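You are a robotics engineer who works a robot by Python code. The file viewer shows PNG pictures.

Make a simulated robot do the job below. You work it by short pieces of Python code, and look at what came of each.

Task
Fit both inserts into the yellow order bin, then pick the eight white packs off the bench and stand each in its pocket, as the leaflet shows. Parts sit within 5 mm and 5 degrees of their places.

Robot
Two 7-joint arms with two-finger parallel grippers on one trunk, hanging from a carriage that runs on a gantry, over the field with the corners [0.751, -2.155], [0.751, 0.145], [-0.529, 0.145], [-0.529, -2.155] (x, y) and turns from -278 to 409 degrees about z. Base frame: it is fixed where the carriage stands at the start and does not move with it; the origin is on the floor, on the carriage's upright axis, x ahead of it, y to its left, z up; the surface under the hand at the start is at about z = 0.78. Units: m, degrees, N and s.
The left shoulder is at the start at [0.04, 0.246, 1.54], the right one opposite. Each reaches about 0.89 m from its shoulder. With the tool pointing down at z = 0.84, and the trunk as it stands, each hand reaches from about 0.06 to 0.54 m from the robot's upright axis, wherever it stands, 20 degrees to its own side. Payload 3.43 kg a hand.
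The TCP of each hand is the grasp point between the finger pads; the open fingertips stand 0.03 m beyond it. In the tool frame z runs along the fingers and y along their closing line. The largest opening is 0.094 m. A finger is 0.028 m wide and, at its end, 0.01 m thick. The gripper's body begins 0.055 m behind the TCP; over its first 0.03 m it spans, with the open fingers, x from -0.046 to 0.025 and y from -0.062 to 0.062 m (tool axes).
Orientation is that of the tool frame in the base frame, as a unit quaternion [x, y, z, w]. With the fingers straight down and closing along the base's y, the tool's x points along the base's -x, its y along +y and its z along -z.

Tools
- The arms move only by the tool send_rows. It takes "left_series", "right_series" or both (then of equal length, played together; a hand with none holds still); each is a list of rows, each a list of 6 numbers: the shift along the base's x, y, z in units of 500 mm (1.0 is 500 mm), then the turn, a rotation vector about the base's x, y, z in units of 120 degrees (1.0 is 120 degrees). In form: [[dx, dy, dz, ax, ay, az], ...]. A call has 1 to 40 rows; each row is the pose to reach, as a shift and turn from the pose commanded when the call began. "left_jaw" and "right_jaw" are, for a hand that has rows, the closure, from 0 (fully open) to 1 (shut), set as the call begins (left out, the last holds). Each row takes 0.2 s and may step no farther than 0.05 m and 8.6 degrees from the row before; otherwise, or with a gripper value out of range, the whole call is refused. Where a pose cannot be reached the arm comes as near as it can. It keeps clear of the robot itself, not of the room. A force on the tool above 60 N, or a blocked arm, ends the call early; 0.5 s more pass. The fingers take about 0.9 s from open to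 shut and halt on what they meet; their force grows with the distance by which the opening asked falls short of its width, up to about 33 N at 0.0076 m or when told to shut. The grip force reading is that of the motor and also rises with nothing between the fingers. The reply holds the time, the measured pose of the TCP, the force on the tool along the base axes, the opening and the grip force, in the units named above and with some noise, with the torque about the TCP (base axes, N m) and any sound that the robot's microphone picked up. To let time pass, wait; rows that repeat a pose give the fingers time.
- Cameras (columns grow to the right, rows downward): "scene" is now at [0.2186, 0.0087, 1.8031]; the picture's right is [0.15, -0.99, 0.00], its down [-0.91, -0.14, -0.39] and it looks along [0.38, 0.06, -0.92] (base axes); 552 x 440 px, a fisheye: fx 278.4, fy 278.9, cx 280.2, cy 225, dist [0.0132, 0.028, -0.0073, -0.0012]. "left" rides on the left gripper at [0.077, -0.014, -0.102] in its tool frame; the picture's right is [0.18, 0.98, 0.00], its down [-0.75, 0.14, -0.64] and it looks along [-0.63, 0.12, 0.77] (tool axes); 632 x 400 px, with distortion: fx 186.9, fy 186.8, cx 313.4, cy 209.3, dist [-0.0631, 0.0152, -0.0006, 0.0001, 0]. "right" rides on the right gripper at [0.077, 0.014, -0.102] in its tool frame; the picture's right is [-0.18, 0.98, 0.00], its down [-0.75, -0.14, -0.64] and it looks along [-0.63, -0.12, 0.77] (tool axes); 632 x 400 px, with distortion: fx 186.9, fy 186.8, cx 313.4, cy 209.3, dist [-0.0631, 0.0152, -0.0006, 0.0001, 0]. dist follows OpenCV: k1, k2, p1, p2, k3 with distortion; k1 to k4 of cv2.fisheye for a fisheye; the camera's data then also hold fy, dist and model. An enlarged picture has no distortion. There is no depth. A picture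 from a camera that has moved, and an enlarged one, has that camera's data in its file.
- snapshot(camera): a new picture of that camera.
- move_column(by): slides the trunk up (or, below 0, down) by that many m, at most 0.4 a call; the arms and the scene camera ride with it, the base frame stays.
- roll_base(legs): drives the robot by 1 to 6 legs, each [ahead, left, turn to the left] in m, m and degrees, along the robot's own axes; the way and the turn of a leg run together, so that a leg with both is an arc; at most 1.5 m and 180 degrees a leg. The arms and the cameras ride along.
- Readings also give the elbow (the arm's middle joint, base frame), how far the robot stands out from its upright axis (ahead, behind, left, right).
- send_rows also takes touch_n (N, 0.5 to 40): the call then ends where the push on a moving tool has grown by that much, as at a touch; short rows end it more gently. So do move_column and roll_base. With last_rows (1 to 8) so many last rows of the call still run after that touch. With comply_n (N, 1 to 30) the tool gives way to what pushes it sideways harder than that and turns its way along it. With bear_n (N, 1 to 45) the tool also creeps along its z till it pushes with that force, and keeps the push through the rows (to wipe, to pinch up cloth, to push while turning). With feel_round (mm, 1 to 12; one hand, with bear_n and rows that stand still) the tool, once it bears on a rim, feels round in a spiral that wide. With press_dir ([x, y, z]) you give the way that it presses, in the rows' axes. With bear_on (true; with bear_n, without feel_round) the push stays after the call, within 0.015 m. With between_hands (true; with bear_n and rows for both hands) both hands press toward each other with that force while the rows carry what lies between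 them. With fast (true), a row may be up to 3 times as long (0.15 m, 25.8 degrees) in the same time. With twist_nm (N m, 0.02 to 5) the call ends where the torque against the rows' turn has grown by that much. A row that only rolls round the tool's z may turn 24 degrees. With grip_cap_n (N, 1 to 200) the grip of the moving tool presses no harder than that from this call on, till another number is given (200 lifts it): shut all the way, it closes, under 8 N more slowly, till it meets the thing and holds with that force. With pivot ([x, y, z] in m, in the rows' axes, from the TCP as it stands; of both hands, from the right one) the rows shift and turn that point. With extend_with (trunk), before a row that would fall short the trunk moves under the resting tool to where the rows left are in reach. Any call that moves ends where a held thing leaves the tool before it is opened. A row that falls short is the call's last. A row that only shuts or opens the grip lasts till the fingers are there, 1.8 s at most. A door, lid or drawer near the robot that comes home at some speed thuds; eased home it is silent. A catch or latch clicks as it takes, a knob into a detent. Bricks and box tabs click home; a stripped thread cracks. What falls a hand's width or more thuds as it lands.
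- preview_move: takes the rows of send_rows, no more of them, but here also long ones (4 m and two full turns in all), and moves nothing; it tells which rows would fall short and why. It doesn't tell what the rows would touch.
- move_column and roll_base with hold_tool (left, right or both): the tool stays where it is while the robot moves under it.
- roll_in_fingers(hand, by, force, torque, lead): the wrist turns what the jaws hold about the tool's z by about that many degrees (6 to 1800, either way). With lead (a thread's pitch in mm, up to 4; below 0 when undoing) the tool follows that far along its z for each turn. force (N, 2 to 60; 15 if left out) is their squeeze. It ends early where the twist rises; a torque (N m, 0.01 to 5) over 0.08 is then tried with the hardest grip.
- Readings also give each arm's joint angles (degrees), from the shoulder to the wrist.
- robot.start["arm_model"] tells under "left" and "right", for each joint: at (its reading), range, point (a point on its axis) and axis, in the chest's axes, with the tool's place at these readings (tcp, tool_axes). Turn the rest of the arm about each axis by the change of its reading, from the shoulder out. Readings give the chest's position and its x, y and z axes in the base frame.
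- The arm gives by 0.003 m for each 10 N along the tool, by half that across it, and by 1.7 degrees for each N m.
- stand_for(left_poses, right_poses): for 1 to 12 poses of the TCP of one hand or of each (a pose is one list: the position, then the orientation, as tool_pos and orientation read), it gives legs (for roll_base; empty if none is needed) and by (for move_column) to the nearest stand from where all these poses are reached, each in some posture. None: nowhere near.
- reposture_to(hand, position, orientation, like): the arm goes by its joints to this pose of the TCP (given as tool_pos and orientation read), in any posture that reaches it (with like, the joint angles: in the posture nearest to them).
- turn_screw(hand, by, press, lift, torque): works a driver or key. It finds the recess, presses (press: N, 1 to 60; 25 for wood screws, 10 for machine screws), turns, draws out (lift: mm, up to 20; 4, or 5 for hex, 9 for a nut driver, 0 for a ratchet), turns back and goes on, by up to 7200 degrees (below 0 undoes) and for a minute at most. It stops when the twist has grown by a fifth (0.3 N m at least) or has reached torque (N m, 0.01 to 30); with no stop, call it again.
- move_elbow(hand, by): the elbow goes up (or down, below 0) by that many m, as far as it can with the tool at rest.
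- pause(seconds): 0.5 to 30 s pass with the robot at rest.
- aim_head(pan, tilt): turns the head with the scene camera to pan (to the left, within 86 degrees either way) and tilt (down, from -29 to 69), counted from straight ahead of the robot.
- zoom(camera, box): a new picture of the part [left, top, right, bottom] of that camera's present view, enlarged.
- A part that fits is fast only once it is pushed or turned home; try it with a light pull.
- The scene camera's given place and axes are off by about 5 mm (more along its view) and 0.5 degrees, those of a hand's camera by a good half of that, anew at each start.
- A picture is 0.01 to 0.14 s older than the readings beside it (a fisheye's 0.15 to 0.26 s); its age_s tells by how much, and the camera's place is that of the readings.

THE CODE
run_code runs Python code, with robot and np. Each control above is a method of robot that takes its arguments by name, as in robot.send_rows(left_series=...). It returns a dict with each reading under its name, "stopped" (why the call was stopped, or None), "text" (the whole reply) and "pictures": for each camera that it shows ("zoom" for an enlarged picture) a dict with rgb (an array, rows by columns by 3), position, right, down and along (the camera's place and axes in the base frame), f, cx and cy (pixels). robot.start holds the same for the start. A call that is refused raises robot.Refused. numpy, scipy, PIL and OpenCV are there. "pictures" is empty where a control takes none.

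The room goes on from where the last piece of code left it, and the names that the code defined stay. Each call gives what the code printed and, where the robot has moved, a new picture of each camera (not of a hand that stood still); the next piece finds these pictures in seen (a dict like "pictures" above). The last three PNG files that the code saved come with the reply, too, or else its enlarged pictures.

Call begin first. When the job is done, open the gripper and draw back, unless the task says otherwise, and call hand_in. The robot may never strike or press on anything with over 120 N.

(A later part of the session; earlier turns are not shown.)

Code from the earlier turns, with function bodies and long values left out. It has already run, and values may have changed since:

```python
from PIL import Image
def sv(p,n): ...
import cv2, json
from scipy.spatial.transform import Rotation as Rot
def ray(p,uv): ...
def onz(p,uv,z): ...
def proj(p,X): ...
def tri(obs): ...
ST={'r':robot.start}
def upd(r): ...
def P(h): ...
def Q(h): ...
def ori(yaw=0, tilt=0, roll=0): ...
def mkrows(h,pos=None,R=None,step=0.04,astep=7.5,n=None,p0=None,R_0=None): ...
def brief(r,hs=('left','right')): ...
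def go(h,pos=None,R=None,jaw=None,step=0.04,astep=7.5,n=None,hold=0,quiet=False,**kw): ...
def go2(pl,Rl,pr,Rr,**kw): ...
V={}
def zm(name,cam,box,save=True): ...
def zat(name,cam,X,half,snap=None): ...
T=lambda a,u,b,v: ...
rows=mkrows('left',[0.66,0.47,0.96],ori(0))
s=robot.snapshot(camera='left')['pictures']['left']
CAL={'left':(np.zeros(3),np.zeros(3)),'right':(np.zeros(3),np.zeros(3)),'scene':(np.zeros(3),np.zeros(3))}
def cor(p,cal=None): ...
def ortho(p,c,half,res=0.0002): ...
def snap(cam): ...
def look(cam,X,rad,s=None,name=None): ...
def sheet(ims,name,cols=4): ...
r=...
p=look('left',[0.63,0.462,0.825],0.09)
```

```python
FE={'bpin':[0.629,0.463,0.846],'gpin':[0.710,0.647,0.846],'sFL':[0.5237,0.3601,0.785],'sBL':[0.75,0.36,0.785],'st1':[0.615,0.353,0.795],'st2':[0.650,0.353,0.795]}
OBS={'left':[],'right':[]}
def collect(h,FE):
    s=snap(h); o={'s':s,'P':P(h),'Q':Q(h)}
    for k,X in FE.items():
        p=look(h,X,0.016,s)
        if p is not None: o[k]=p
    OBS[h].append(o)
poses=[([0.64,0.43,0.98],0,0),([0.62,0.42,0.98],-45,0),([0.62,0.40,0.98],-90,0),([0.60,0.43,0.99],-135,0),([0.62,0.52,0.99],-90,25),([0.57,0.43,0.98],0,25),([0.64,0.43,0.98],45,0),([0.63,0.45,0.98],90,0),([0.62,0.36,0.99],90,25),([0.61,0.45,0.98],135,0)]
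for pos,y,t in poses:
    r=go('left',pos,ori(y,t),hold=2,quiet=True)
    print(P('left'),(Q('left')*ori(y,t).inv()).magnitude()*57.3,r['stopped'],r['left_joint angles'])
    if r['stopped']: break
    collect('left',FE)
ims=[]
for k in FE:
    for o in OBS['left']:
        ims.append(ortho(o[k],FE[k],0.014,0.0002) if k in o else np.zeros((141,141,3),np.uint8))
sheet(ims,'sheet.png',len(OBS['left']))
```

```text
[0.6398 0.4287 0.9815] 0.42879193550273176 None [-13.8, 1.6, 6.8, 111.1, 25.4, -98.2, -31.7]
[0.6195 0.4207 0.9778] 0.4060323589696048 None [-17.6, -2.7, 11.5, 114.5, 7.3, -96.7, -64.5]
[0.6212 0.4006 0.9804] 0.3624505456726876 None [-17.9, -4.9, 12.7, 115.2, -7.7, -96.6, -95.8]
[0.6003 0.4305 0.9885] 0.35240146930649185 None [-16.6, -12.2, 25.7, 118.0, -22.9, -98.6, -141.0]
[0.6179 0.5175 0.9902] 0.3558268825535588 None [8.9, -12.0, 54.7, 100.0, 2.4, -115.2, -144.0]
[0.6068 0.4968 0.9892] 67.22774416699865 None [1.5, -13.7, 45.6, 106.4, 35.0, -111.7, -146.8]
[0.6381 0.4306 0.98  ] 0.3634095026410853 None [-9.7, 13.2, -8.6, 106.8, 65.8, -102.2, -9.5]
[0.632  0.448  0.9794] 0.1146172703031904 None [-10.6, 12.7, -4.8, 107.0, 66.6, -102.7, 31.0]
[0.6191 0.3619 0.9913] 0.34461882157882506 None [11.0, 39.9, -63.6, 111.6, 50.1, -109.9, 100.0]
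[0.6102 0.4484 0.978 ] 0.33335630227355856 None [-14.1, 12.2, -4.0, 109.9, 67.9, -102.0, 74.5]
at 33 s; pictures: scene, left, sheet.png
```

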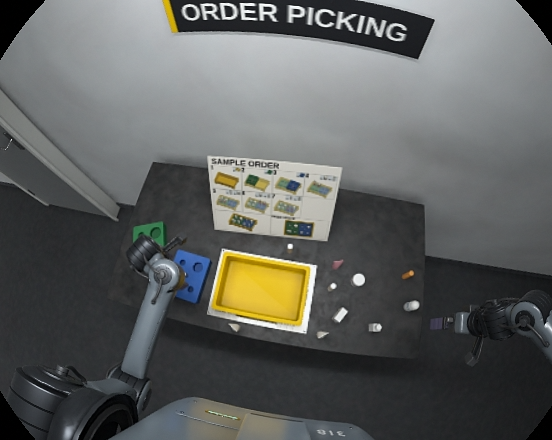

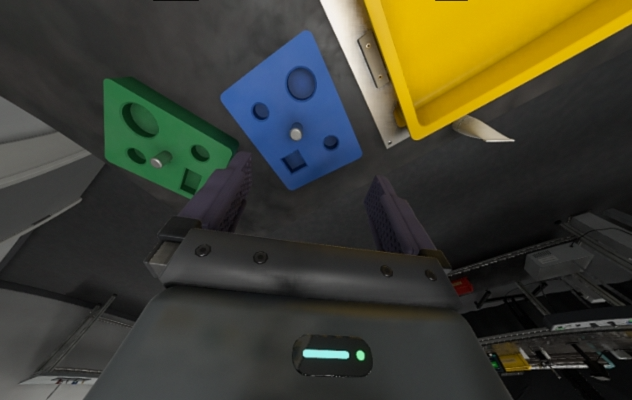

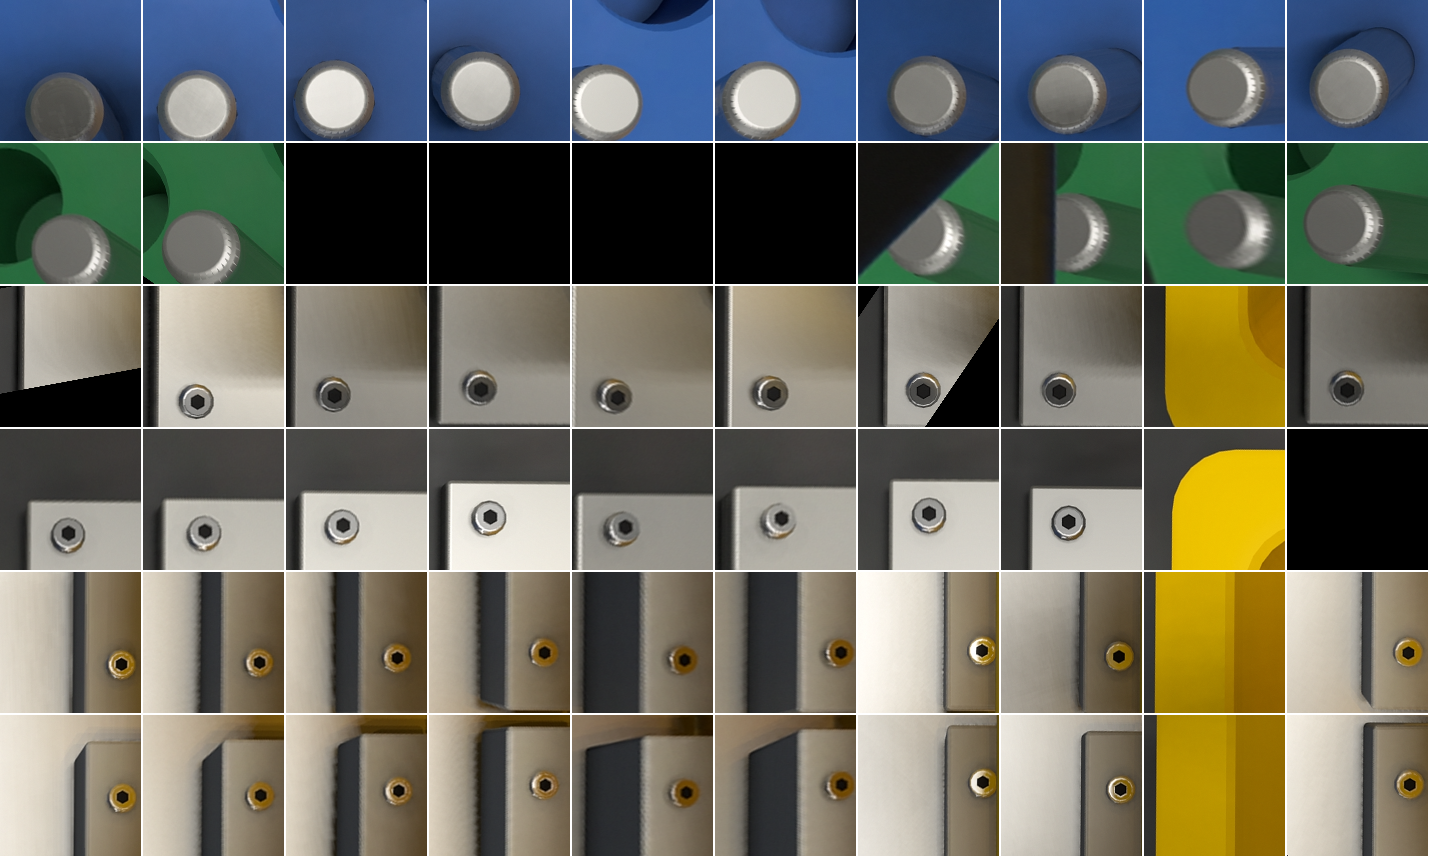

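```python
from scipy.optimize import least_squares
man={'bpin':{1:(197,107),2:(335,95),3:(481,88),4:(609,102),5:(768,98),6:(924,94),7:(1064,93),8:(1218,89),9:(1347,89)},
'gpin':{0:(65,249),1:(196,246),8:(1215,228),9:(1338,223)},
'sFL':{1:(197,402),2:(334,396),3:(481,389),4:(617,398),5:(773,393),6:(923,390),7:(1059,390),9:(1348,388)},
'sBL':{0:(68,534),1:(205,531),2:(343,524),3:(490,516),4:(625,526),5:(781,519),6:(929,514),7:(1068,521)},
'st1':{0:(121,664),1:(259,662),2:(397,658),3:(544,653),4:(684,660),5:(841,652),6:(982,650),7:(1119,657),9:(1408,653)},
'st2':{0:(122,797),1:(260,795),2:(398,790),3:(544,784),4:(686,792),5:(841,785),6:(983,782),7:(1120,790),9:(1409,785)}}
def mkobs(h,man,FE,tile=143,half=0.014,res=0.0002):
    L=[]
    for ri,k in enumerate(FE):
        for i,(u,v) in man.get(k,{}).items():
            u-=i*tile; v-=ri*tile; p=OBS[h][i][k]
            if k[0]=='s' and not k.startswith('stick'):
                im=ortho(p,FE[k],half,res).astype(float).max(2)
                yy,xx=np.mgrid[:im.shape[0],:im.shape[1]]
                for _ in range(3):
                    m=((xx-u)**2+(yy-v)**2)<9**2; lo=np.percentile(im[m],10); hi=np.percentile(im[m],90)
                    w=np.clip(((lo+hi)/2-im)/(hi-lo)*4+.5,0,1)*m; u=(w*xx).sum()/w.sum(); v=(w*yy).sum()/w.sum()
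            X=[FE[k][0]+half-v*res,FE[k][1]+half-u*res,FE[k][2]]
            L.append((k,i,p,proj(p,X)[0]))
    return L
def ba(h,L,FE,fix={},sp=0.0003,sr=0.0006):
    ks=list(FE); nv=len(OBS[h])
    def res(x,full=False):
        out=[]
        for k,i,p,uv in L:
            X=x[6+3*ks.index(k):9+3*ks.index(k)]; e=x[6+3*len(ks)+6*i:][:6]
            q=cor(p,(x[:3]+e[:3],x[3:6]+e[3:])); d=ray(q,uv)[0]; w=X-q['position']
            out.append((w-d*(w@d))/(0.00012 if k[0]=='s' else 0.0003))
        e=x[6+3*len(ks):].reshape(-1,6)
        pr=[x[:3]/0.006,x[3:6]/0.003,(e[:,:3]/sr).ravel(),(e[:,3:]/sp).ravel()]
        for k,X in fix.items(): pr.append((x[6+3*ks.index(k):9+3*ks.index(k)]-X)/0.0004)
        if full: return np.array(out),e
        return np.concatenate(out+pr)
    x0=np.r_[np.zeros(6),np.array([FE[k] for k in ks],float).ravel(),np.zeros(6*nv)]
    s=least_squares(res,x0,x_scale=0.001); x=s.x
    C=np.linalg.inv(s.jac.T@s.jac); sd=np.sqrt(np.diag(C))
    o,e=res(x,True)
    print('rot deg',np.degrees(x[:3]),'+-',np.degrees(sd[:3]),'t mm',x[3:6]*1e3,'+-',sd[3:6]*1e3,'rms',np.sqrt((o**2).mean()))
    print('pose dev',np.degrees(e[:,:3]).std(0),e[:,3:].std(0)*1e3)
    pts={k:x[6+3*j:9+3*j] for j,k in enumerate(ks)}
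    for j,k in enumerate(ks): print(k,pts[k],sd[6+3*j:9+3*j]*1e3)
    return (x[:3],x[3:6]),pts
LL=mkobs('left',man,FE)
CAL['left'],PT=ba('left',LL,FE)
for k in FE:
    print(k,tri([(cor(p),uv) for kk,i,p,uv in LL if kk==k])[0],np.array(tri([(cor(p),uv) for kk,i,p,uv in LL if kk==k])[1]).round(4)*1e3)
```

```text
rot deg [-0.091   0.222  -0.1141] +- [0.0594 0.1232 0.1227] t mm [-0.4834  2.6441 -3.0628] +- [0.3582 1.0123 1.8112] rms 0.4626731671250046
pose dev [0.0335 0.0147 0.0331] [0.3141 0.4676 0.3508]
bpin [0.624  0.4661 0.8452] [0.1755 0.269  0.7287]
gpin [0.7072 0.6555 0.845 ] [0.9264 1.6414 0.9288]
sFL [0.5153 0.3616 0.7857] [0.7352 0.5794 0.7354]
sBL [0.7475 0.3608 0.7858] [0.8555 0.6091 0.7413]
st1 [0.6127 0.3429 0.7974] [0.2919 0.6143 0.7285]
st2 [0.65   0.3427 0.7974] [0.3412 0.6189 0.7292]
bpin [0.6241 0.4662 0.8454] [0.8 0.5 0.9 1.2 1.1 0.6 0.7 0.5 0.5]
gpin [0.7071 0.6559 0.8445] [1.  0.4 0.7 0.7]
sFL [0.5155 0.3618 0.7861] [0.4 0.6 0.6 0.9 1.  0.9 0.7 0.7]
sBL [0.7473 0.3609 0.7859] [1.2 0.5 0.4 0.8 0.8 1.2 1.5 1. ]
st1 [0.6126 0.343  0.7976] [1.  0.4 0.6 0.6 0.8 1.2 1.3 1.  0.5]
st2 [0.65   0.3428 0.7975] [1.  0.4 0.5 0.6 0.7 1.1 1.4 1.  0.4]
at 33 s; pictures: none, as the robot has not moved
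```

```python
def fl(rows): return [[float(x) for x in q] for q in rows]
def sgo(h,pos=None,R=None,**kw):
    rows=mkrows(h,pos,R)
    t=robot.preview_move(**{h+'_series':fl(rows)})['text']
    if not t.startswith('every row is in reach'):
        print('PREVIEW:',t[:700]); raise RuntimeError('unreachable')
    r=go(h,pos,R,**kw)
    if r['stopped'] and 'touch_n' not in kw: brief(r,(h,)); raise RuntimeError('stopped')
    return r
FE2={k:list(v) for k,v in PT.items()}
FE2['sFR']=[0.5153,0.024,0.786]; FE2['sBR']=[0.7475,0.024,0.786]
n0=len(OBS['left'])
poses=[([0.62,0.44,0.92],0,0),([0.62,0.48,1.09],0,0),([0.64,0.60,0.98],0,0),([0.60,0.38,0.95],0,-15),([0.62,0.19,1.10],0,0),([0.60,0.10,1.0],0,0),([0.70,0.05,0.98],-20,0),([0.60,0.02,0.98],-60,0)]
sgo('left',[0.62,0.44,0.98],ori(60),quiet=True)
for pos,y,t in poses:
    try: r=sgo('left',pos,ori(y,t),hold=2,quiet=True)
    except RuntimeError as e: print('skip',pos); continue
    print(P('left'),r['left_joint angles'])
    collect('left',FE2)
ims=[]
for k in FE2:
    for o in OBS['left'][n0:]:
        ims.append(ortho(cor(o[k]),FE2[k],0.012,0.0002) if k in o else np.zeros((121,121,3),np.uint8))
sheet(ims,'sheet.png',len(OBS['left'])-n0)
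```

```text
[0.6218 0.4434 0.922 ] [-14.9, -4.5, 15.3, 103.7, 12.9, -88.4, -29.1]
PREVIEW: left hand would fall short: row 3, 4, 5 (row 3: the arm would meet the robot's body; short by 0.016 m and 0.0 degrees; another posture of the arm reaches the last pose; with extend_with the robot looks for a place from which the rows are in reach)
skip [0.62, 0.48, 1.09]
[0.6385 0.5992 0.9803] [-0.7, 0.2, 38.6, 98.4, 6.2, -97.9, -44.8]
PREVIEW: left hand would fall short: row 4, 5, 6 (row 4: the arm would meet the robot's body; short by 0.013 m and 1.0 degrees; another posture of the arm reaches the last pose; with extend_with the robot looks for a place from which the rows are in reach)
skip [0.6, 0.38, 0.95]
PREVIEW: left hand would fall short: row 4, 5, 6, 7, 8, 9, 10, 11 (row 4: the arm would meet the robot's body; short by 0.04 m and 0.0 degrees; another posture of the arm reaches the last pose; with extend_with the robot looks for a place from which the rows are in reach)
skip [0.62, 0.19, 1.1]
[0.5999 0.0966 0.9989] [-1.0, 6.0, -49.8, 106.4, 15.6, -101.5, 34.8]
[0.6992 0.0503 0.979 ] [9.7, -7.8, -40.1, 83.2, 5.0, -95.6, 15.5]
[0.6002 0.0209 0.9805] [1.5, -3.6, -48.6, 94.1, -9.8, -97.7, -1.8]
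at 46 s; pictures: scene, left, sheet.png
```

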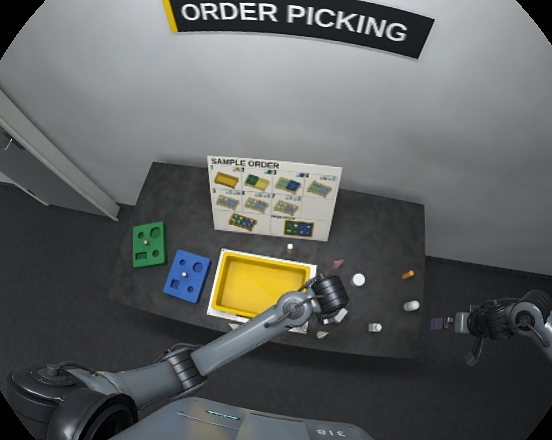

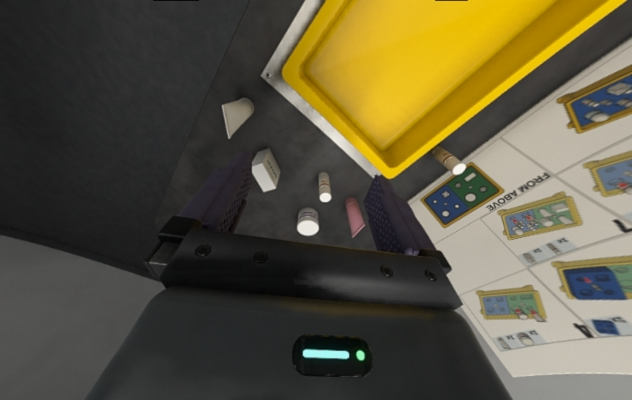

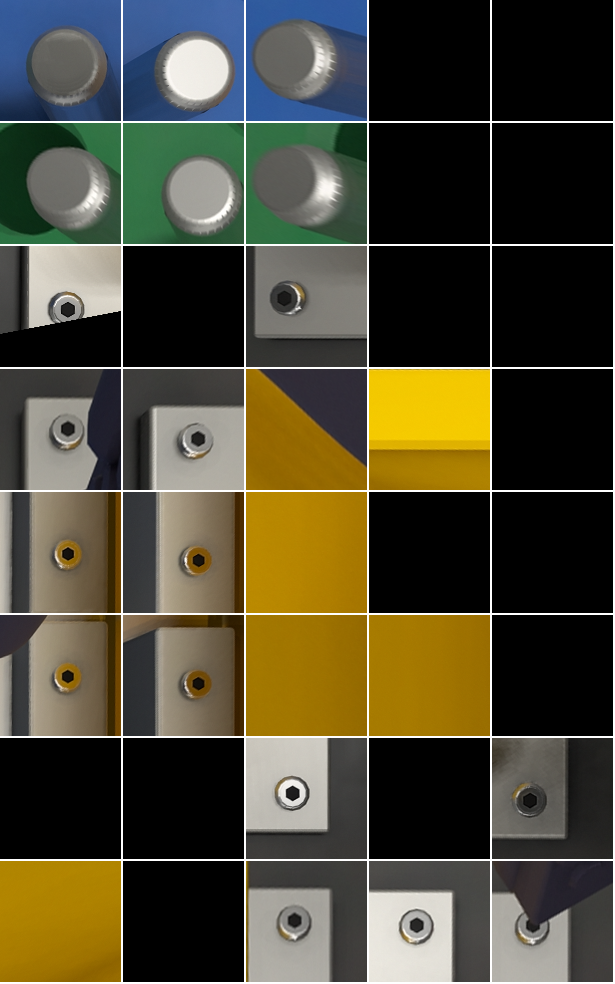

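```python
def mkobs2(h,man,FE,n0,half=0.012,res=0.0002):
    tile=int(round(2*half/res))+3; L=[]
    for ri,k in enumerate(FE):
        for i,(u,v) in man.get(k,{}).items():
            u-=i*tile; v-=ri*tile; p=OBS[h][n0+i][k]; q=cor(p)
            if k[0]=='s':
                im=ortho(q,FE[k],half,res).astype(float).max(2)
                yy,xx=np.mgrid[:im.shape[0],:im.shape[1]]
                for _ in range(3):
                    m=((xx-u)**2+(yy-v)**2)<9**2; lo=np.percentile(im[m],10); hi=np.percentile(im[m],90)
                    w=np.clip(((lo+hi)/2-im)/(hi-lo)*4+.5,0,1)*m; u=(w*xx).sum()/w.sum(); v=(w*yy).sum()/w.sum()
            X=[FE[k][0]+half-v*res,FE[k][1]+half-u*res,FE[k][2]]
            L.append((k,n0+i,p,proj(q,X)[0]))
    return L
man2={'bpin':{0:(66,60),1:(197,68),2:(286,56)},'gpin':{0:(62,181),1:(202,190),2:(285,179)},'sFL':{0:(68,309),2:(284,298)},'sBL':{0:(67,429),1:(198,438)},
'st1':{0:(68,553),1:(198,560)},'st2':{0:(68,676),1:(198,683)},'sFR':{2:(292,793),4:(530,800)},'sBR':{2:(294,920),3:(416,926)}}
LL2=LL+mkobs2('left',man2,FE2,n0)
CAL['left'],PT=ba('left',LL2,FE2,sp=0.0004)
for k in FE2:
    X,e=tri([(cor(p),uv) for kk,i,p,uv in LL2 if kk==k]); print(k,X,np.array(e).round(4)*1e3)
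```

```text
rot deg [-0.0805  0.3427 -0.2524] +- [0.0474 0.052  0.0516] t mm [-0.4732  0.9448  0.9737] +- [0.2345 0.595  0.6764] rms 0.39554306220274005
pose dev [0.0211 0.0142 0.027 ] [0.3656 0.5212 0.4028]
bpin [0.6238 0.4656 0.8448] [0.1624 0.1755 0.7652]
gpin [0.7048 0.6516 0.8451] [0.3714 0.4807 0.86  ]
sFL [0.5172 0.3623 0.7864] [0.1887 0.2042 0.7709]
sBL [0.7457 0.3622 0.7863] [0.251  0.2229 0.7937]
st1 [0.613  0.3442 0.7979] [0.1669 0.1868 0.7834]
st2 [0.6498 0.3442 0.7978] [0.1763 0.1881 0.7857]
sFR [0.5178 0.0299 0.7986] [0.5621 1.1674 7.09  ]
sBR [0.747  0.0277 0.7845] [1.3999 0.5203 2.5296]
bpin [0.6238 0.4655 0.8449] [0.6 0.6 0.9 1.  1.5 0.8 0.9 0.2 0.7 0.9 0.8 0.6]
gpin [0.7045 0.6516 0.8449] [0.8 0.2 0.8 0.9 0.5 0.3 0.1]
sFL [0.5173 0.3623 0.7865] [0.4 0.5 0.5 0.9 1.3 0.9 1.1 0.8 0.9 0.4]
sBL [0.7456 0.3623 0.7864] [0.9 0.4 0.1 0.8 0.9 1.6 1.6 1.1 0.9 0.9]
st1 [0.613  0.3443 0.7982] [0.7 0.4 0.3 0.6 0.9 1.6 1.4 1.1 0.5 0.9 0.7]
st2 [0.6497 0.3443 0.798 ] [0.7 0.4 0.3 0.6 0.8 1.6 1.4 1.1 0.4 0.9 0.8]
sFR [0.5181 0.0306 0.8014] [0.3 0.3]
sBR [0.7469 0.0275 0.7848] [0.4 0.4]
at 46 s; pictures: none, as the robot has not moved
```

```python
def vcam(p,target,fov=0.3,size=(800,600),up=(0,0,1)):
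    o=np.array(p['position']); a=np.array(target,float)-o; a/=np.linalg.norm(a)
    rgt=np.cross(a,up); rgt/=np.linalg.norm(rgt); dn=np.cross(a,rgt); W,H=size; f=W/2/np.tan(fov/2)
    uu,vv=np.meshgrid(np.arange(W)-W/2,np.arange(H)-H/2)
    D=a+uu[...,None]/f*rgt+vv[...,None]/f*dn
    u=proj(p,o+D.reshape(-1,3)).astype(np.float32).reshape(H,W,2)
    return dict(rgb=cv2.remap(p['rgb'],u[...,0],u[...,1],cv2.INTER_CUBIC),position=o,right=rgt,down=dn,along=a,f=f,cx=W/2,cy=H/2)
for n,b,c,fov in [('a',[410,155,515,235],(462,196),0.42),('b',[485,180,590,255],(538,217),0.3),('c',[545,55,632,145],(595,100),0.25)]:
    p=robot.zoom(camera='left',box=b)['pictures']['zoom']; s=snap('left')
    sv(vcam(p,s['position']+ray(s,c)[0],fov),n+'.png')
```

```text
at 46 s; pictures: a.png, b.png, c.png
```

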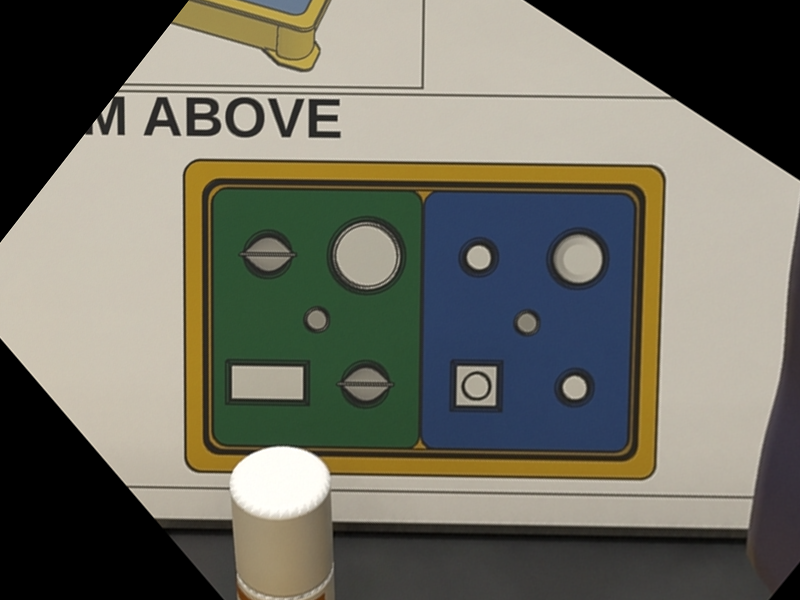

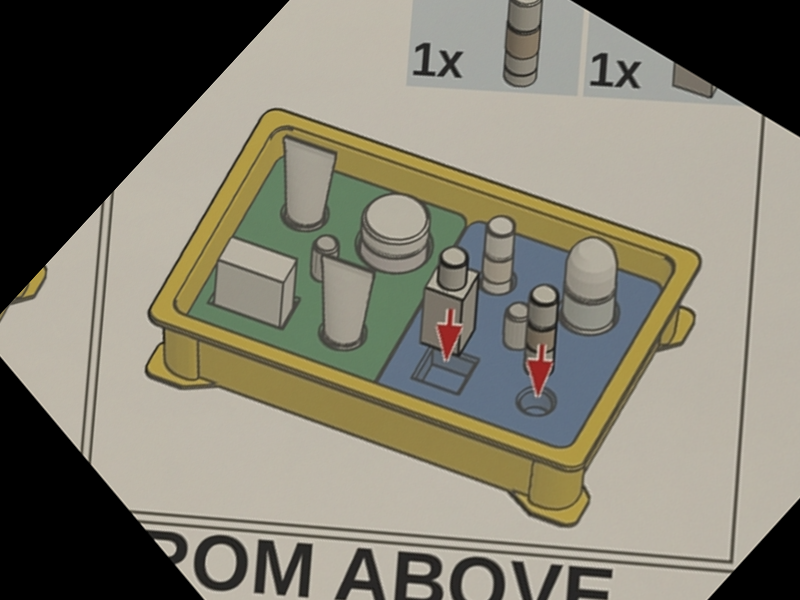

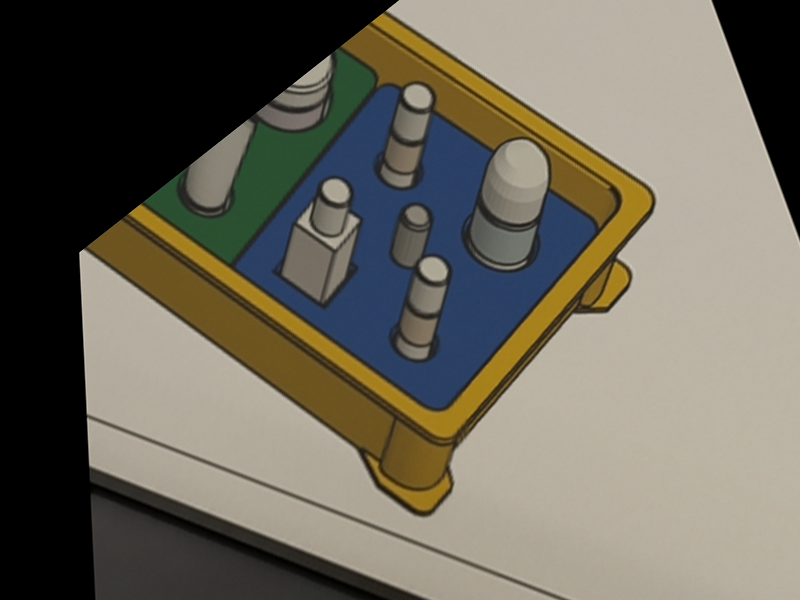

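```python
def avgpose(h,n=5):
    Ps=[];Qs=[]
    for i in range(n):
        r=upd(robot.pause(seconds=0.5)); Ps.append(P(h)); Qs.append(Q(h).as_quat())
    return np.mean(Ps,0),Rot.from_quat(Qs).mean(),np.std(Ps,0)
BV=[]
for pos,y,t in [([0.58,0.19,1.02],0,0),([0.62,0.12,1.02],-80,0),([0.63,0.27,1.02],70,0)]:
    try: r=sgo('left',pos,ori(y,t),hold=2,quiet=True)
    except RuntimeError as e: print('skip',pos); continue
    print(P('left'),r['left_joint angles'])
    s=snap('left'); BV.append([s]+[look('left',[0.6315+dx,0.195+dy,0.83],0.05,s) for dx,dy in [(.085,.135),(.085,-.135),(-.085,.135),(-.085,-.135)]])
for i in range(6):
    r=upd(robot.pause(seconds=0.5)); s=snap('left'); print(P('left'),(Q('left')*ori(70).inv()).as_rotvec(degrees=True),s['position'],s['along'])
sheet([ortho(cor(b[0]),[0.6315,0.195,0.845],(0.125,0.175),0.0005) for b in BV],'sheet.png',2)
```

```text
[0.582  0.1928 1.0203] [-12.7, 12.9, -36.4, 121.3, 11.6, -103.4, 27.2]
PREVIEW: left hand would fall short: row 5, 6, 7, 8, 9, 10, 11 (row 5: the arm would meet the robot's body; short by 0.008 m and 7.0 degrees; another posture of the arm reaches the last pose; with extend_with the robot looks for a place from which the rows are in reach)
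skip [0.62, 0.12, 1.02]
[0.6293 0.268  1.0206] [-9.2, 14.7, -28.9, 118.1, 32.8, -105.3, 69.1]
[0.6291 0.2681 1.0204] [ 0.0939  0.0658 -0.0441] [0.6161 0.1906 1.1203] [ 0.1048  0.6333 -0.7667]
[0.6291 0.2681 1.0204] [ 0.0939  0.0657 -0.2038] [0.6168 0.1906 1.1207] [ 0.105   0.6327 -0.7672]
[0.6291 0.2681 1.0204] [ 0.0939  0.0657 -0.2038] [0.6168 0.1906 1.1207] [ 0.105   0.6327 -0.7672]
[0.6291 0.268  1.0204] [ 0.0939  0.0657 -0.2038] [0.6168 0.1906 1.1207] [ 0.105   0.6326 -0.7672]
[0.6291 0.2681 1.0204] [ 0.0939  0.0657 -0.2038] [0.6168 0.1906 1.1207] [ 0.105   0.6327 -0.7672]
[0.6291 0.2681 1.0204] [ 0.0939  0.0657 -0.2038] [0.6168 0.1906 1.1207] [ 0.105   0.6327 -0.7672]
at 54 s; pictures: scene, left, sheet.png
```

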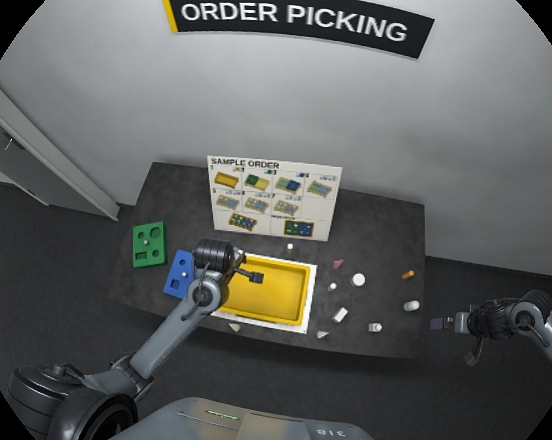

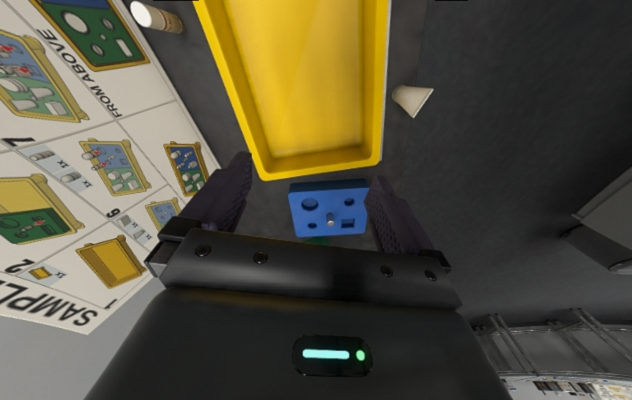

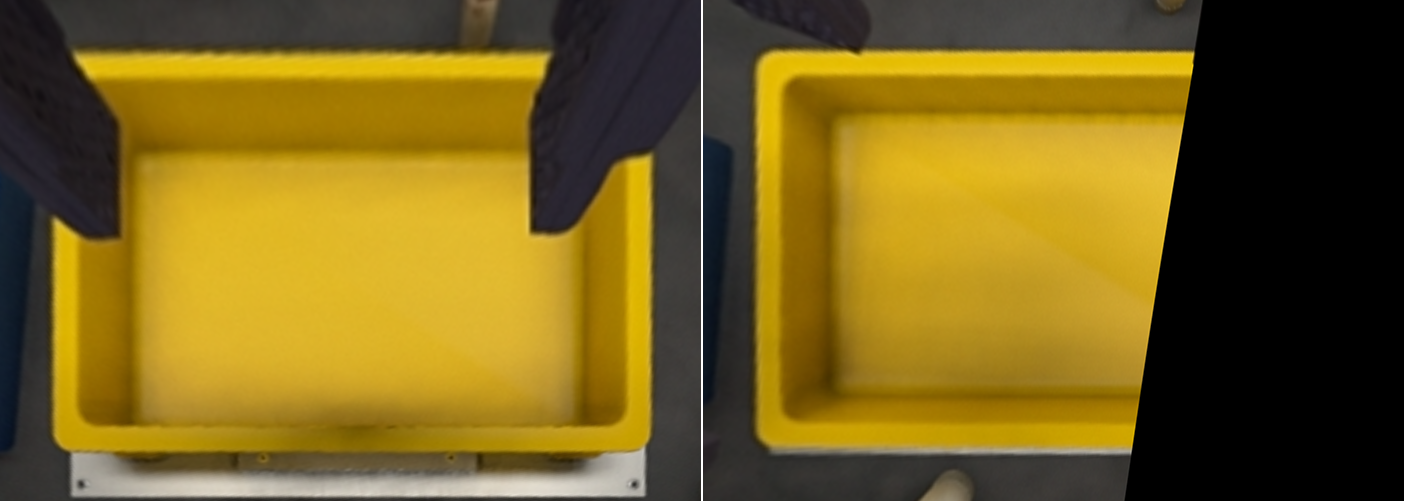

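```python
ims=[]
cs=[(1,1),(1,-1),(-1,1),(-1,-1)]
def cross(im,pts,col=(255,0,0)):
    im=im.copy()
    for u,v in pts:
        cv2.drawMarker(im,(int(round(u)),int(round(v))),col,cv2.MARKER_CROSS,9,1)
    return im
for z in (0.845,0.787):
  for b in BV:
    for j,(sx,sy) in enumerate(cs):
        c=[0.6315+sx*0.08,0.194+sy*0.13,z]
        ims.append(cross(ortho(cor(b[j+1]),c,0.025,0.0002),[(125,125)]) if b[j+1] is not None else np.zeros((251,251,3),np.uint8))
sheet(ims,'sheet.png',4)
```

```text
at 54 s; pictures: sheet.png
```

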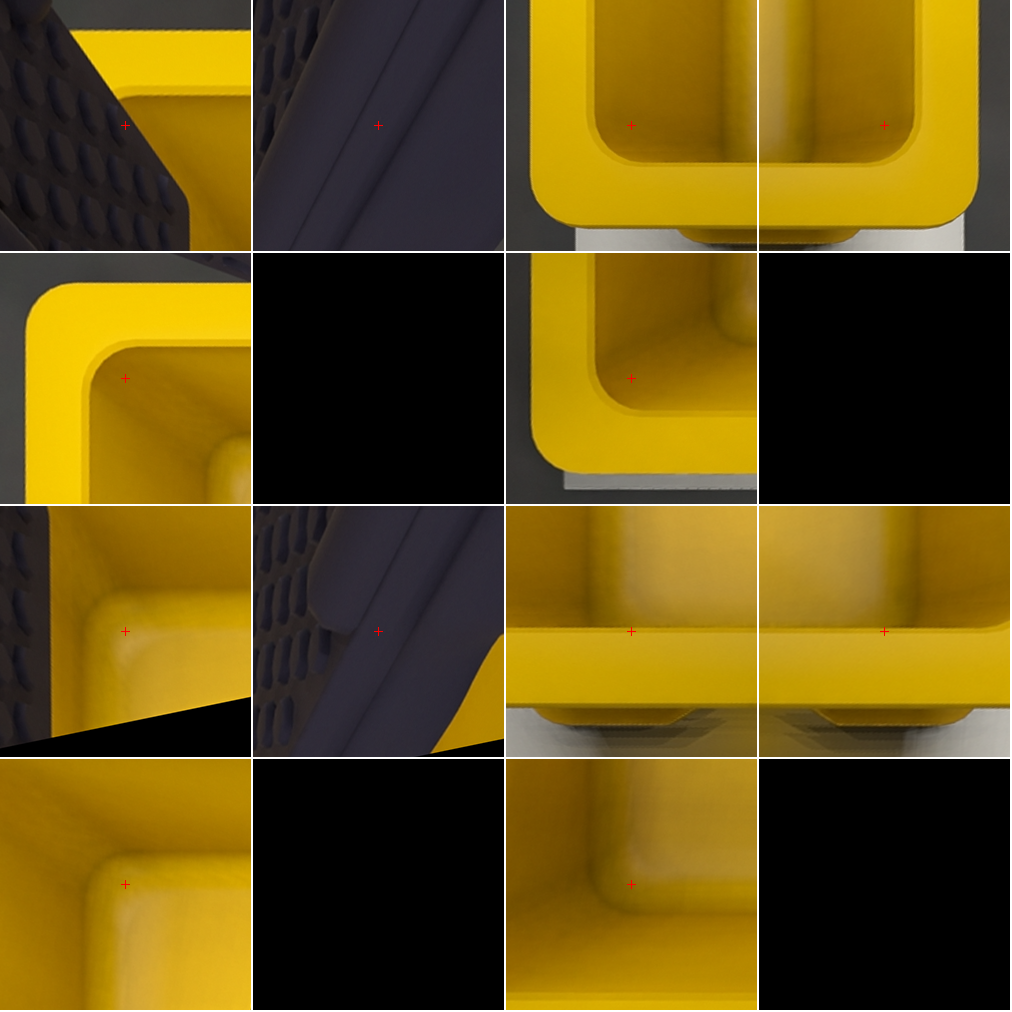

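```python
BIN=np.array([0.6312,0.1946])
sgo('left',[0.66,0.42,0.98],ori(30),quiet=True)
r=upd(robot.roll_base(legs=[[0.0,0.035,0]])); brief(r,('left',))
GV=[]
for pos,y,t in [([0.70,0.50,1.0],20,0),([0.725,0.66,1.0],20,0)]:
    r=sgo('left',pos,ori(y,t),hold=2,quiet=True)
    print(P('left'),r['left_joint angles'])
    s=snap('left'); GV.append([s,look('left',[0.7048,0.6516,0.82],0.10,s),look('left',[0.6238,0.4656,0.82],0.10,s)])
sheet([ortho(cor(b[1]),[0.7048,0.6516,0.818],0.105,0.0003) for b in GV],'sheet.png',2)
```

```text
left pos [0.6594 0.4531 0.9788] ypr [30.1  0.3  0.2] F [0.7, -0.2, -0.9] M [0.01, -0.02, 0.01] w 0.0942 gf 0.0
t 56.9 stopped None base [0.3017, 0.1318, -0.0] chest z 1.4891
[0.7015 0.5009 1.0006] [-1.8, -0.8, 18.6, 103.5, -0.7, -101.5, 2.0]
[0.7243 0.6597 1.0004] [12.3, 7.4, 38.7, 84.3, -13.1, -98.7, -6.4]
at 61 s; pictures: scene, right, left, sheet.png
```

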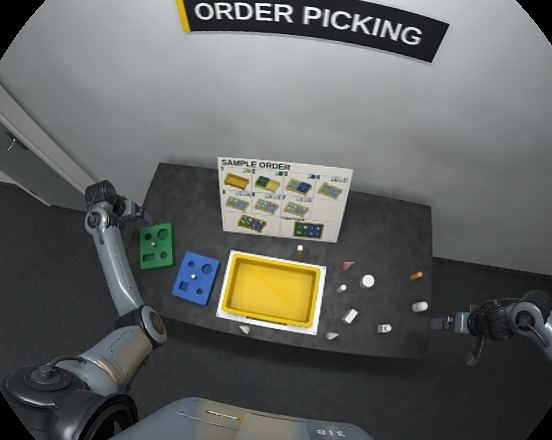

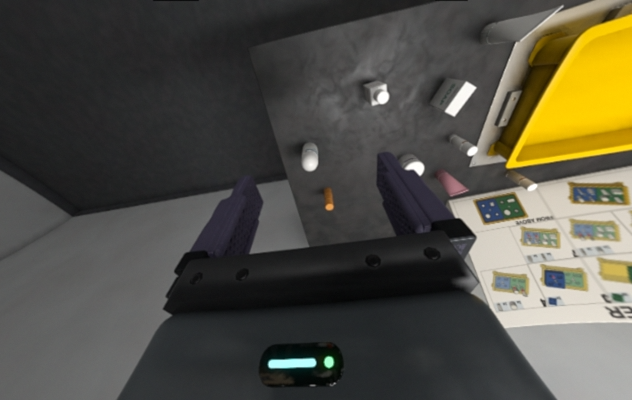

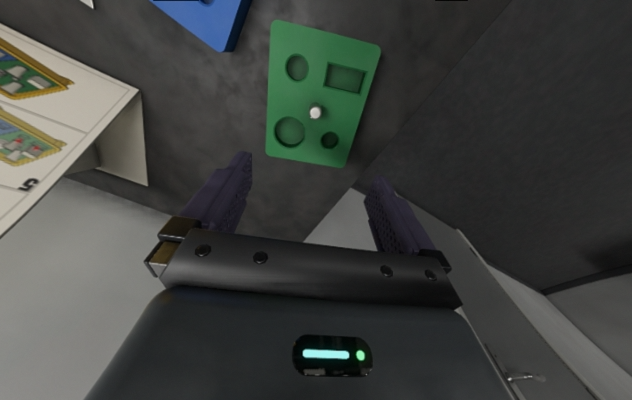

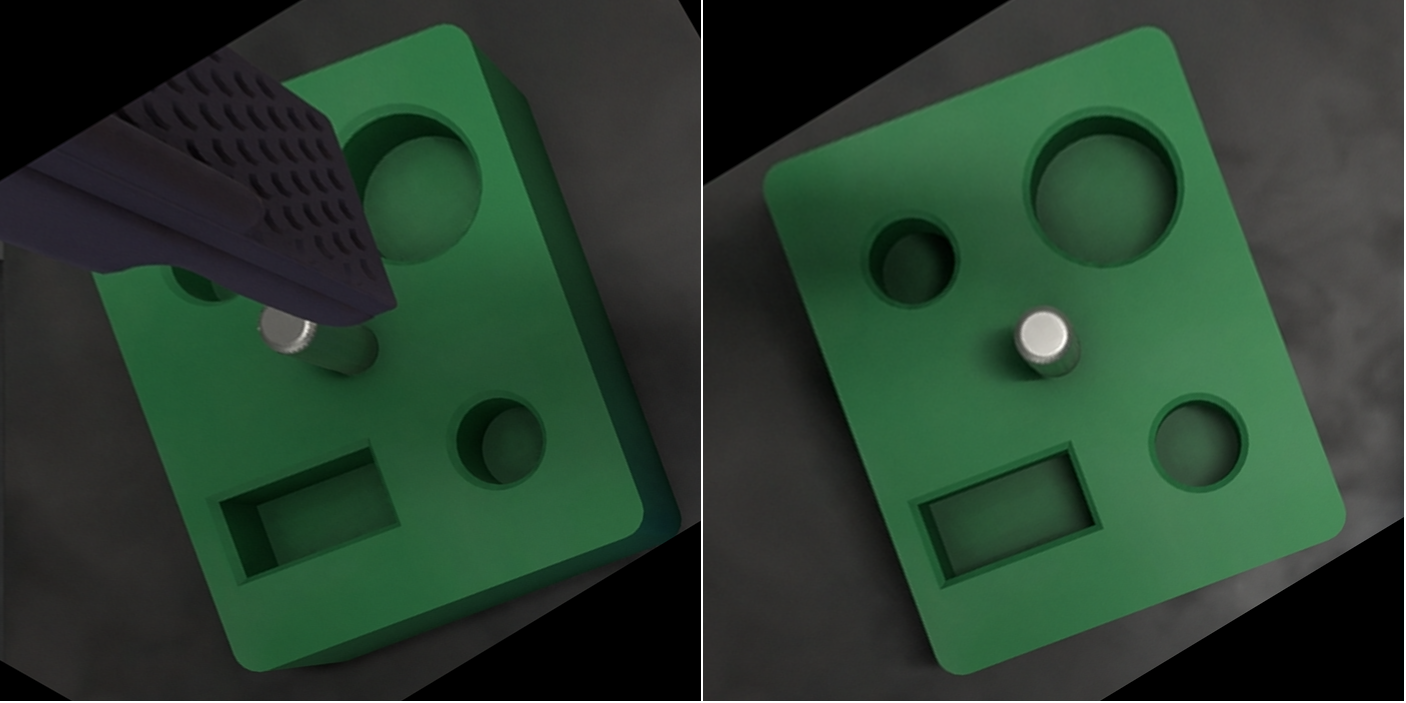

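```python
from scipy.ndimage import map_coordinates, gaussian_filter1d, gaussian_filter
def samp(p,X):
    sh=X.shape[:-1]; u=proj(p,X.reshape(-1,3)); im=p['rgb'].astype(float); H,W=im.shape[:2]
    o=np.stack([map_coordinates(im[...,k],[u[:,1],u[:,0]],order=1,cval=np.nan) for k in range(3)],-1)
    return o.reshape(*sh,3)
def fitrect(p,c,yaw,hx,hy,z,srch=0.003,inset=0.012,sides=(0,1,2,3),fixsize=False,show=None,feat=None):
    a=np.radians(yaw); ex=np.array([np.cos(a),np.sin(a)]); ey=np.array([-np.sin(a),np.cos(a)]); c=np.array(c[:2],float)
    ds=np.arange(-srch,srch,0.0001); pts=[]
    for si,(n,t,hn,ht) in enumerate([(ex,ey,hx,hy),(ey,ex,hy,hx),(-ex,ey,hx,hy),(-ey,ex,hy,hx)]):
        if si not in sides: continue
        for s in np.linspace(-ht+inset,ht-inset,25):
            xy=c+n*(hn+ds[:,None])+t*s
            v=samp(p,np.c_[xy,np.full(len(ds),z)])
            if np.isnan(v).any(): continue
            if feat is not None: v=feat(v)[:,None]
            g=np.linalg.norm(gaussian_filter1d(v,2.5,axis=0,order=1,mode='nearest'),axis=1); k=g.argmax()
            if 2<k<len(ds)-3: pts.append((si,*xy[k]))
    pts=np.array(pts)
    def res(x):
        a=x[2]; ex=np.array([np.cos(a),np.sin(a)]); ey=np.array([-np.sin(a),np.cos(a)])
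        N=np.array([ex,ey,-ex,-ey])[pts[:,0].astype(int)]; h=np.array([x[3],x[4],x[3],x[4]])[pts[:,0].astype(int)]
        w=30 if fixsize else 0.01
        return np.r_[((pts[:,1:]-x[:2])*N).sum(1)-h,w*(x[3]-hx),w*(x[4]-hy)]
    s=least_squares(res,[*c,a,hx,hy],loss='cauchy',f_scale=0.0002,x_scale=[.001,.001,.01,.001,.001]); x=s.x
    print('rect c',x[:2],'yaw %.2f'%np.degrees(x[2]),'size mm',x[3:]*2e3,'n',len(pts),'inl',(abs(s.fun[:-2])<0.0004).sum())
    return x[:2],np.degrees(x[2]),x[3:]
for b in GV: fitrect(cor(b[1]),[0.7048,0.6516],20.5,0.08,0.065,0.818)
fitrect(cor(GV[0][2]),[0.6238,0.4656],-4.8,0.08,0.065,0.818)
for b in BV:
    fitrect(cor(b[0]),BIN,0,0.1,0.15,0.844,inset=0.02)
```

```text
rect c [0.7055 0.6511] yaw 20.39 size mm [163.6655 130.6784] n 100 inl 87
rect c [0.7047 0.6513] yaw 20.46 size mm [163.7541 130.811 ] n 100 inl 100
rect c [0.6244 0.4655] yaw -4.69 size mm [163.6007 130.6864] n 65 inl 65
rect c [0.6308 0.1943] yaw 0.02 size mm [199.7053 299.7777] n 100 inl 57
rect c [0.6305 0.1939] yaw -0.01 size mm [201.9467 300.    ] n 60 inl 44
at 61 s; pictures: none, as the robot has not moved
```

```python
def J(w): return float(np.clip(1-w/0.0942,0,1))
def fine(h,pos,R,it=2,tol=0.0003,**kw):
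    for i in range(it):
        e=np.linalg.norm(P(h)-pos); a=(Q(h)*R.inv()).magnitude()*57.3
        if e<tol and a<0.2: break
        r=go(h,pos,R,hold=1,quiet=True,**kw)
        if r['stopped']: print('stopped',r['stopped']); break
    brief(ST['r'],(h,))
gp=np.array([0.7048,0.6514])
sgo('left',[*gp,0.895],ori(20.45),jaw=J(0.04),quiet=True); fine('left',np.array([*gp,0.895]),ori(20.45))
s=snap('left'); p=look('left',[*gp,0.85],0.04,s)
q=cor(p); im=cross(p['rgb'],proj(q,[[*gp,0.845],P('left')+Q('left').apply([0,0.02,0.03]),P('left')+Q('left').apply([0,-0.02,0.03]),P('left')+Q('left').apply([0.014,0.02,0.03]),P('left')+Q('left').apply([0.014,-0.02,0.03]),P('left')+Q('left').apply([-0.014,0.02,0.03]),P('left')+Q('left').apply([-0.014,-0.02,0.03])]))
Image.fromarray(im).save('a.png')
Image.fromarray(cross(ortho(q,[*gp,0.845],0.02,0.0001),[(200,200)])).save('b.png')
```

```text
left pos [0.704  0.653  0.8951] ypr [20.5 -0.1  0.3] F [0.5, -0.5, 0.3] M [0.0, -0.03, -0.01] w 0.0401 gf 0.0
t 63.1 stopped None base [0.3017, 0.132, -0.0] chest z 1.4889
  >> ["left joints allow a turn about the tool's z of: [270.0, -330.0]"]
at 63 s; pictures: scene, left, a.png, b.png
```

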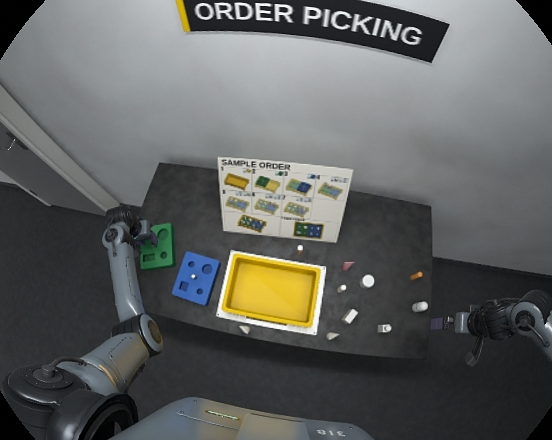

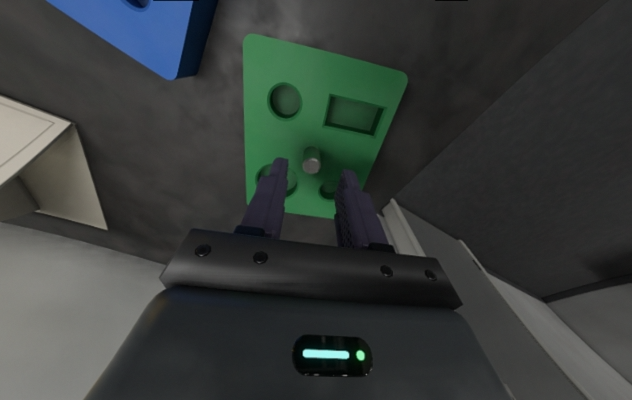

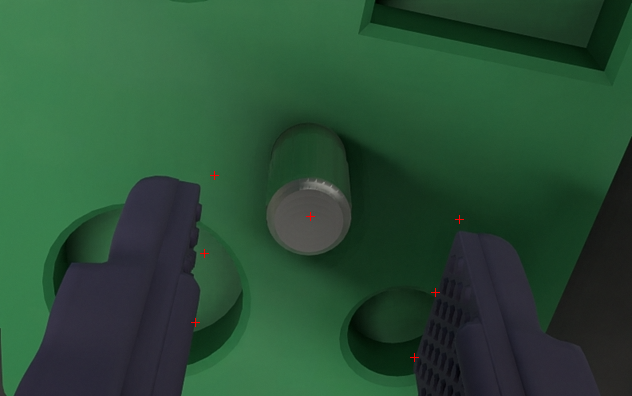

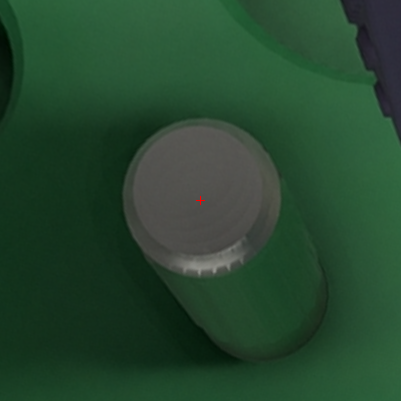

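```python
def rel(h,d=(0,0,0),rv=(0,0,0),n=1,hold=1,jaw=None,quiet=True,**kw):
    d=np.array(d,float); rv=np.array(rv,float)
    n=max(n,int(np.ceil(np.linalg.norm(d)/0.04)),int(np.ceil(np.linalg.norm(rv)/7.5)))
    rows=[list(np.r_[d*(i/n)/0.5,rv*(i/n)/120]) for i in range(1,n+1)]; rows+=[rows[-1]]*hold
    a={h+'_series':fl(rows)}
    if jaw is not None: a[h+'_jaw']=float(jaw)
    r=upd(robot.send_rows(**a,**kw))
    if not quiet: brief(r,(h,))
    return r
def e3(h,pos,R): return ((P(h)-pos)*1e3).round(1),(Q(h)*R.inv()).as_rotvec(degrees=True).round(2)
tgt=np.array([*gp,0.895]); Rt=ori(20.45)
for d in [(0,0,0),(0,0,0),(0,-.0005,0),(0,-.0005,0),(0,-.0005,0),(0,-.0005,0),(0,0,0),(.0005,0,0),(.0005,0,0),(0,.0005,0),(0,.0005,0),(0,0,0)]:
    r=rel('left',d); print(np.array(d)*1e3,*e3('left',tgt,Rt),r['time'],r['left_joint angles'])
```

```text
[0. 0. 0.] [-0.8  1.3  0. ] [0.32 0.17 0.06] 63.5 [8.7, 8.7, 35.7, 70.1, -11.1, -82.0, -5.2]
[0. 0. 0.] [-0.7  1.2  0. ] [0.34 0.06 0.06] 64.0 [8.7, 8.7, 35.7, 70.1, -11.1, -82.0, -5.2]
[ 0.  -0.5  0. ] [-1.5  0.8 -1.2] [0.32 0.17 0.06] 64.6 [8.6, 8.6, 35.6, 70.2, -11.1, -82.1, -5.1]
[ 0.  -0.5  0. ] [-1.6  0.9 -1.2] [0.32 0.17 0.06] 65.0 [8.6, 8.6, 35.6, 70.2, -11.1, -82.1, -5.1]
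[ 0.  -0.5  0. ] [ 0.2 -1.6 -0.6] [0.32 0.17 0.06] 65.5 [8.6, 8.6, 35.5, 70.3, -11.0, -82.1, -5.1]
[ 0.  -0.5  0. ] [ 0.1 -1.5 -0.6] [0.32 0.17 0.06] 66.0 [8.6, 8.6, 35.5, 70.3, -11.0, -82.1, -5.1]
[0. 0. 0.] [ 0.1 -1.4 -0.5] [0.32 0.17 0.06] 66.5 [8.6, 8.6, 35.5, 70.3, -11.0, -82.1, -5.1]
[0.5 0.  0. ] [ 0.6 -1.8 -1.4] [0.34 0.06 0.06] 67.0 [8.7, 8.7, 35.4, 70.1, -11.0, -82.0, -5.0]
[0.5 0.  0. ] [ 2.5 -1.5 -0.7] [0.34 0.06 0.06] 67.6 [8.9, 8.8, 35.3, 69.9, -10.9, -82.0, -5.0]
[0.  0.5 0. ] [ 2.2 -1.5 -0.7] [0.34 0.06 0.06] 68.0 [8.9, 8.8, 35.3, 69.9, -10.9, -82.0, -5.0]
[0.  0.5 0. ] [ 1.1 -0.4 -1.3] [0.34 0.06 0.06] 68.7 [8.9, 8.8, 35.4, 69.8, -11.0, -82.0, -5.1]
[0. 0. 0.] [ 1.2 -0.4 -1.2] [0.34 0.06 0.06] 69.1 [8.9, 8.8, 35.4, 69.8, -11.0, -82.0, -5.1]
at 69 s; pictures: scene
```

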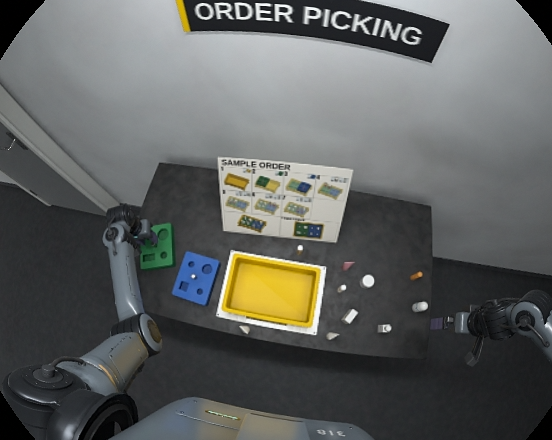

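```python
for o in OBS['left']:
    s=o['s']; M=np.c_[s['right'],s['down'],s['along']]
    print(o['Q'].inv().apply(s['position']-o['P'])*1e3,(o['Q'].inv()*Rot.from_matrix(M)).as_rotvec(degrees=True))
AM=robot.start['arm_model']
def fk(h,r):
    m=AM[h]; dq=np.radians(np.array(r[h+'_joint angles'])-m['at']); R=Rot.identity(); t=np.zeros(3)
    for p,a,d in zip(m['point'],m['axis'],dq):
        p=np.array(p); a=np.array(a)/np.linalg.norm(a); Ri=Rot.from_rotvec(a*d)
        t=t+R.apply(p-Ri.apply(p)); R=R*Ri
    C=np.array(r['chest axes']).T
    return np.array(r['chest position'])+C@(R.apply(m['tcp'])+t)
print(fk('left',ST['r'])-P('left'))
```

```text
[ 78.376  -12.9555 -99.8389] [-33.2768 -27.5176  75.9693]
[  78.1893  -14.0619 -101.5658] [-33.2056 -27.5886  75.9123]
[ 77.2727 -15.7639 -99.6819] [-33.2381 -27.4234  76.0674]
[  76.7767  -13.4078 -103.5834] [-33.173  -27.6506  75.966 ]
[  79.4921  -13.3289 -101.792 ] [-33.2151 -27.4533  75.8478]
[  76.8139  -12.3572 -102.7415] [-33.2991 -27.6027  75.9186]
[  76.5921  -16.5191 -101.5983] [-33.2483 -27.5312  75.8207]
[  75.7428  -14.1428 -100.8731] [-33.4159 -27.6343  76.0494]
[  76.8489  -16.0659 -101.445 ] [-33.3842 -27.5178  75.9006]
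[  77.4936  -15.2282 -103.0297] [-33.2708 -27.5441  75.8128]
[  78.4746  -15.2566 -101.0869] [-33.2632 -27.5709  75.9264]
[  77.1679  -14.656  -100.7359] [-33.2236 -27.4125  75.8799]
[  77.1323  -15.646  -100.346 ] [-33.4195 -27.5799  75.7434]
[  76.3323  -15.2372 -100.4414] [-33.3082 -27.5893  75.8783]
[  79.1166  -13.6224 -102.1019] [-33.1107 -27.6509  75.7686]
[0.0011 0.0008 0.0005]
at 69 s; pictures: none, as the robot has not moved
```

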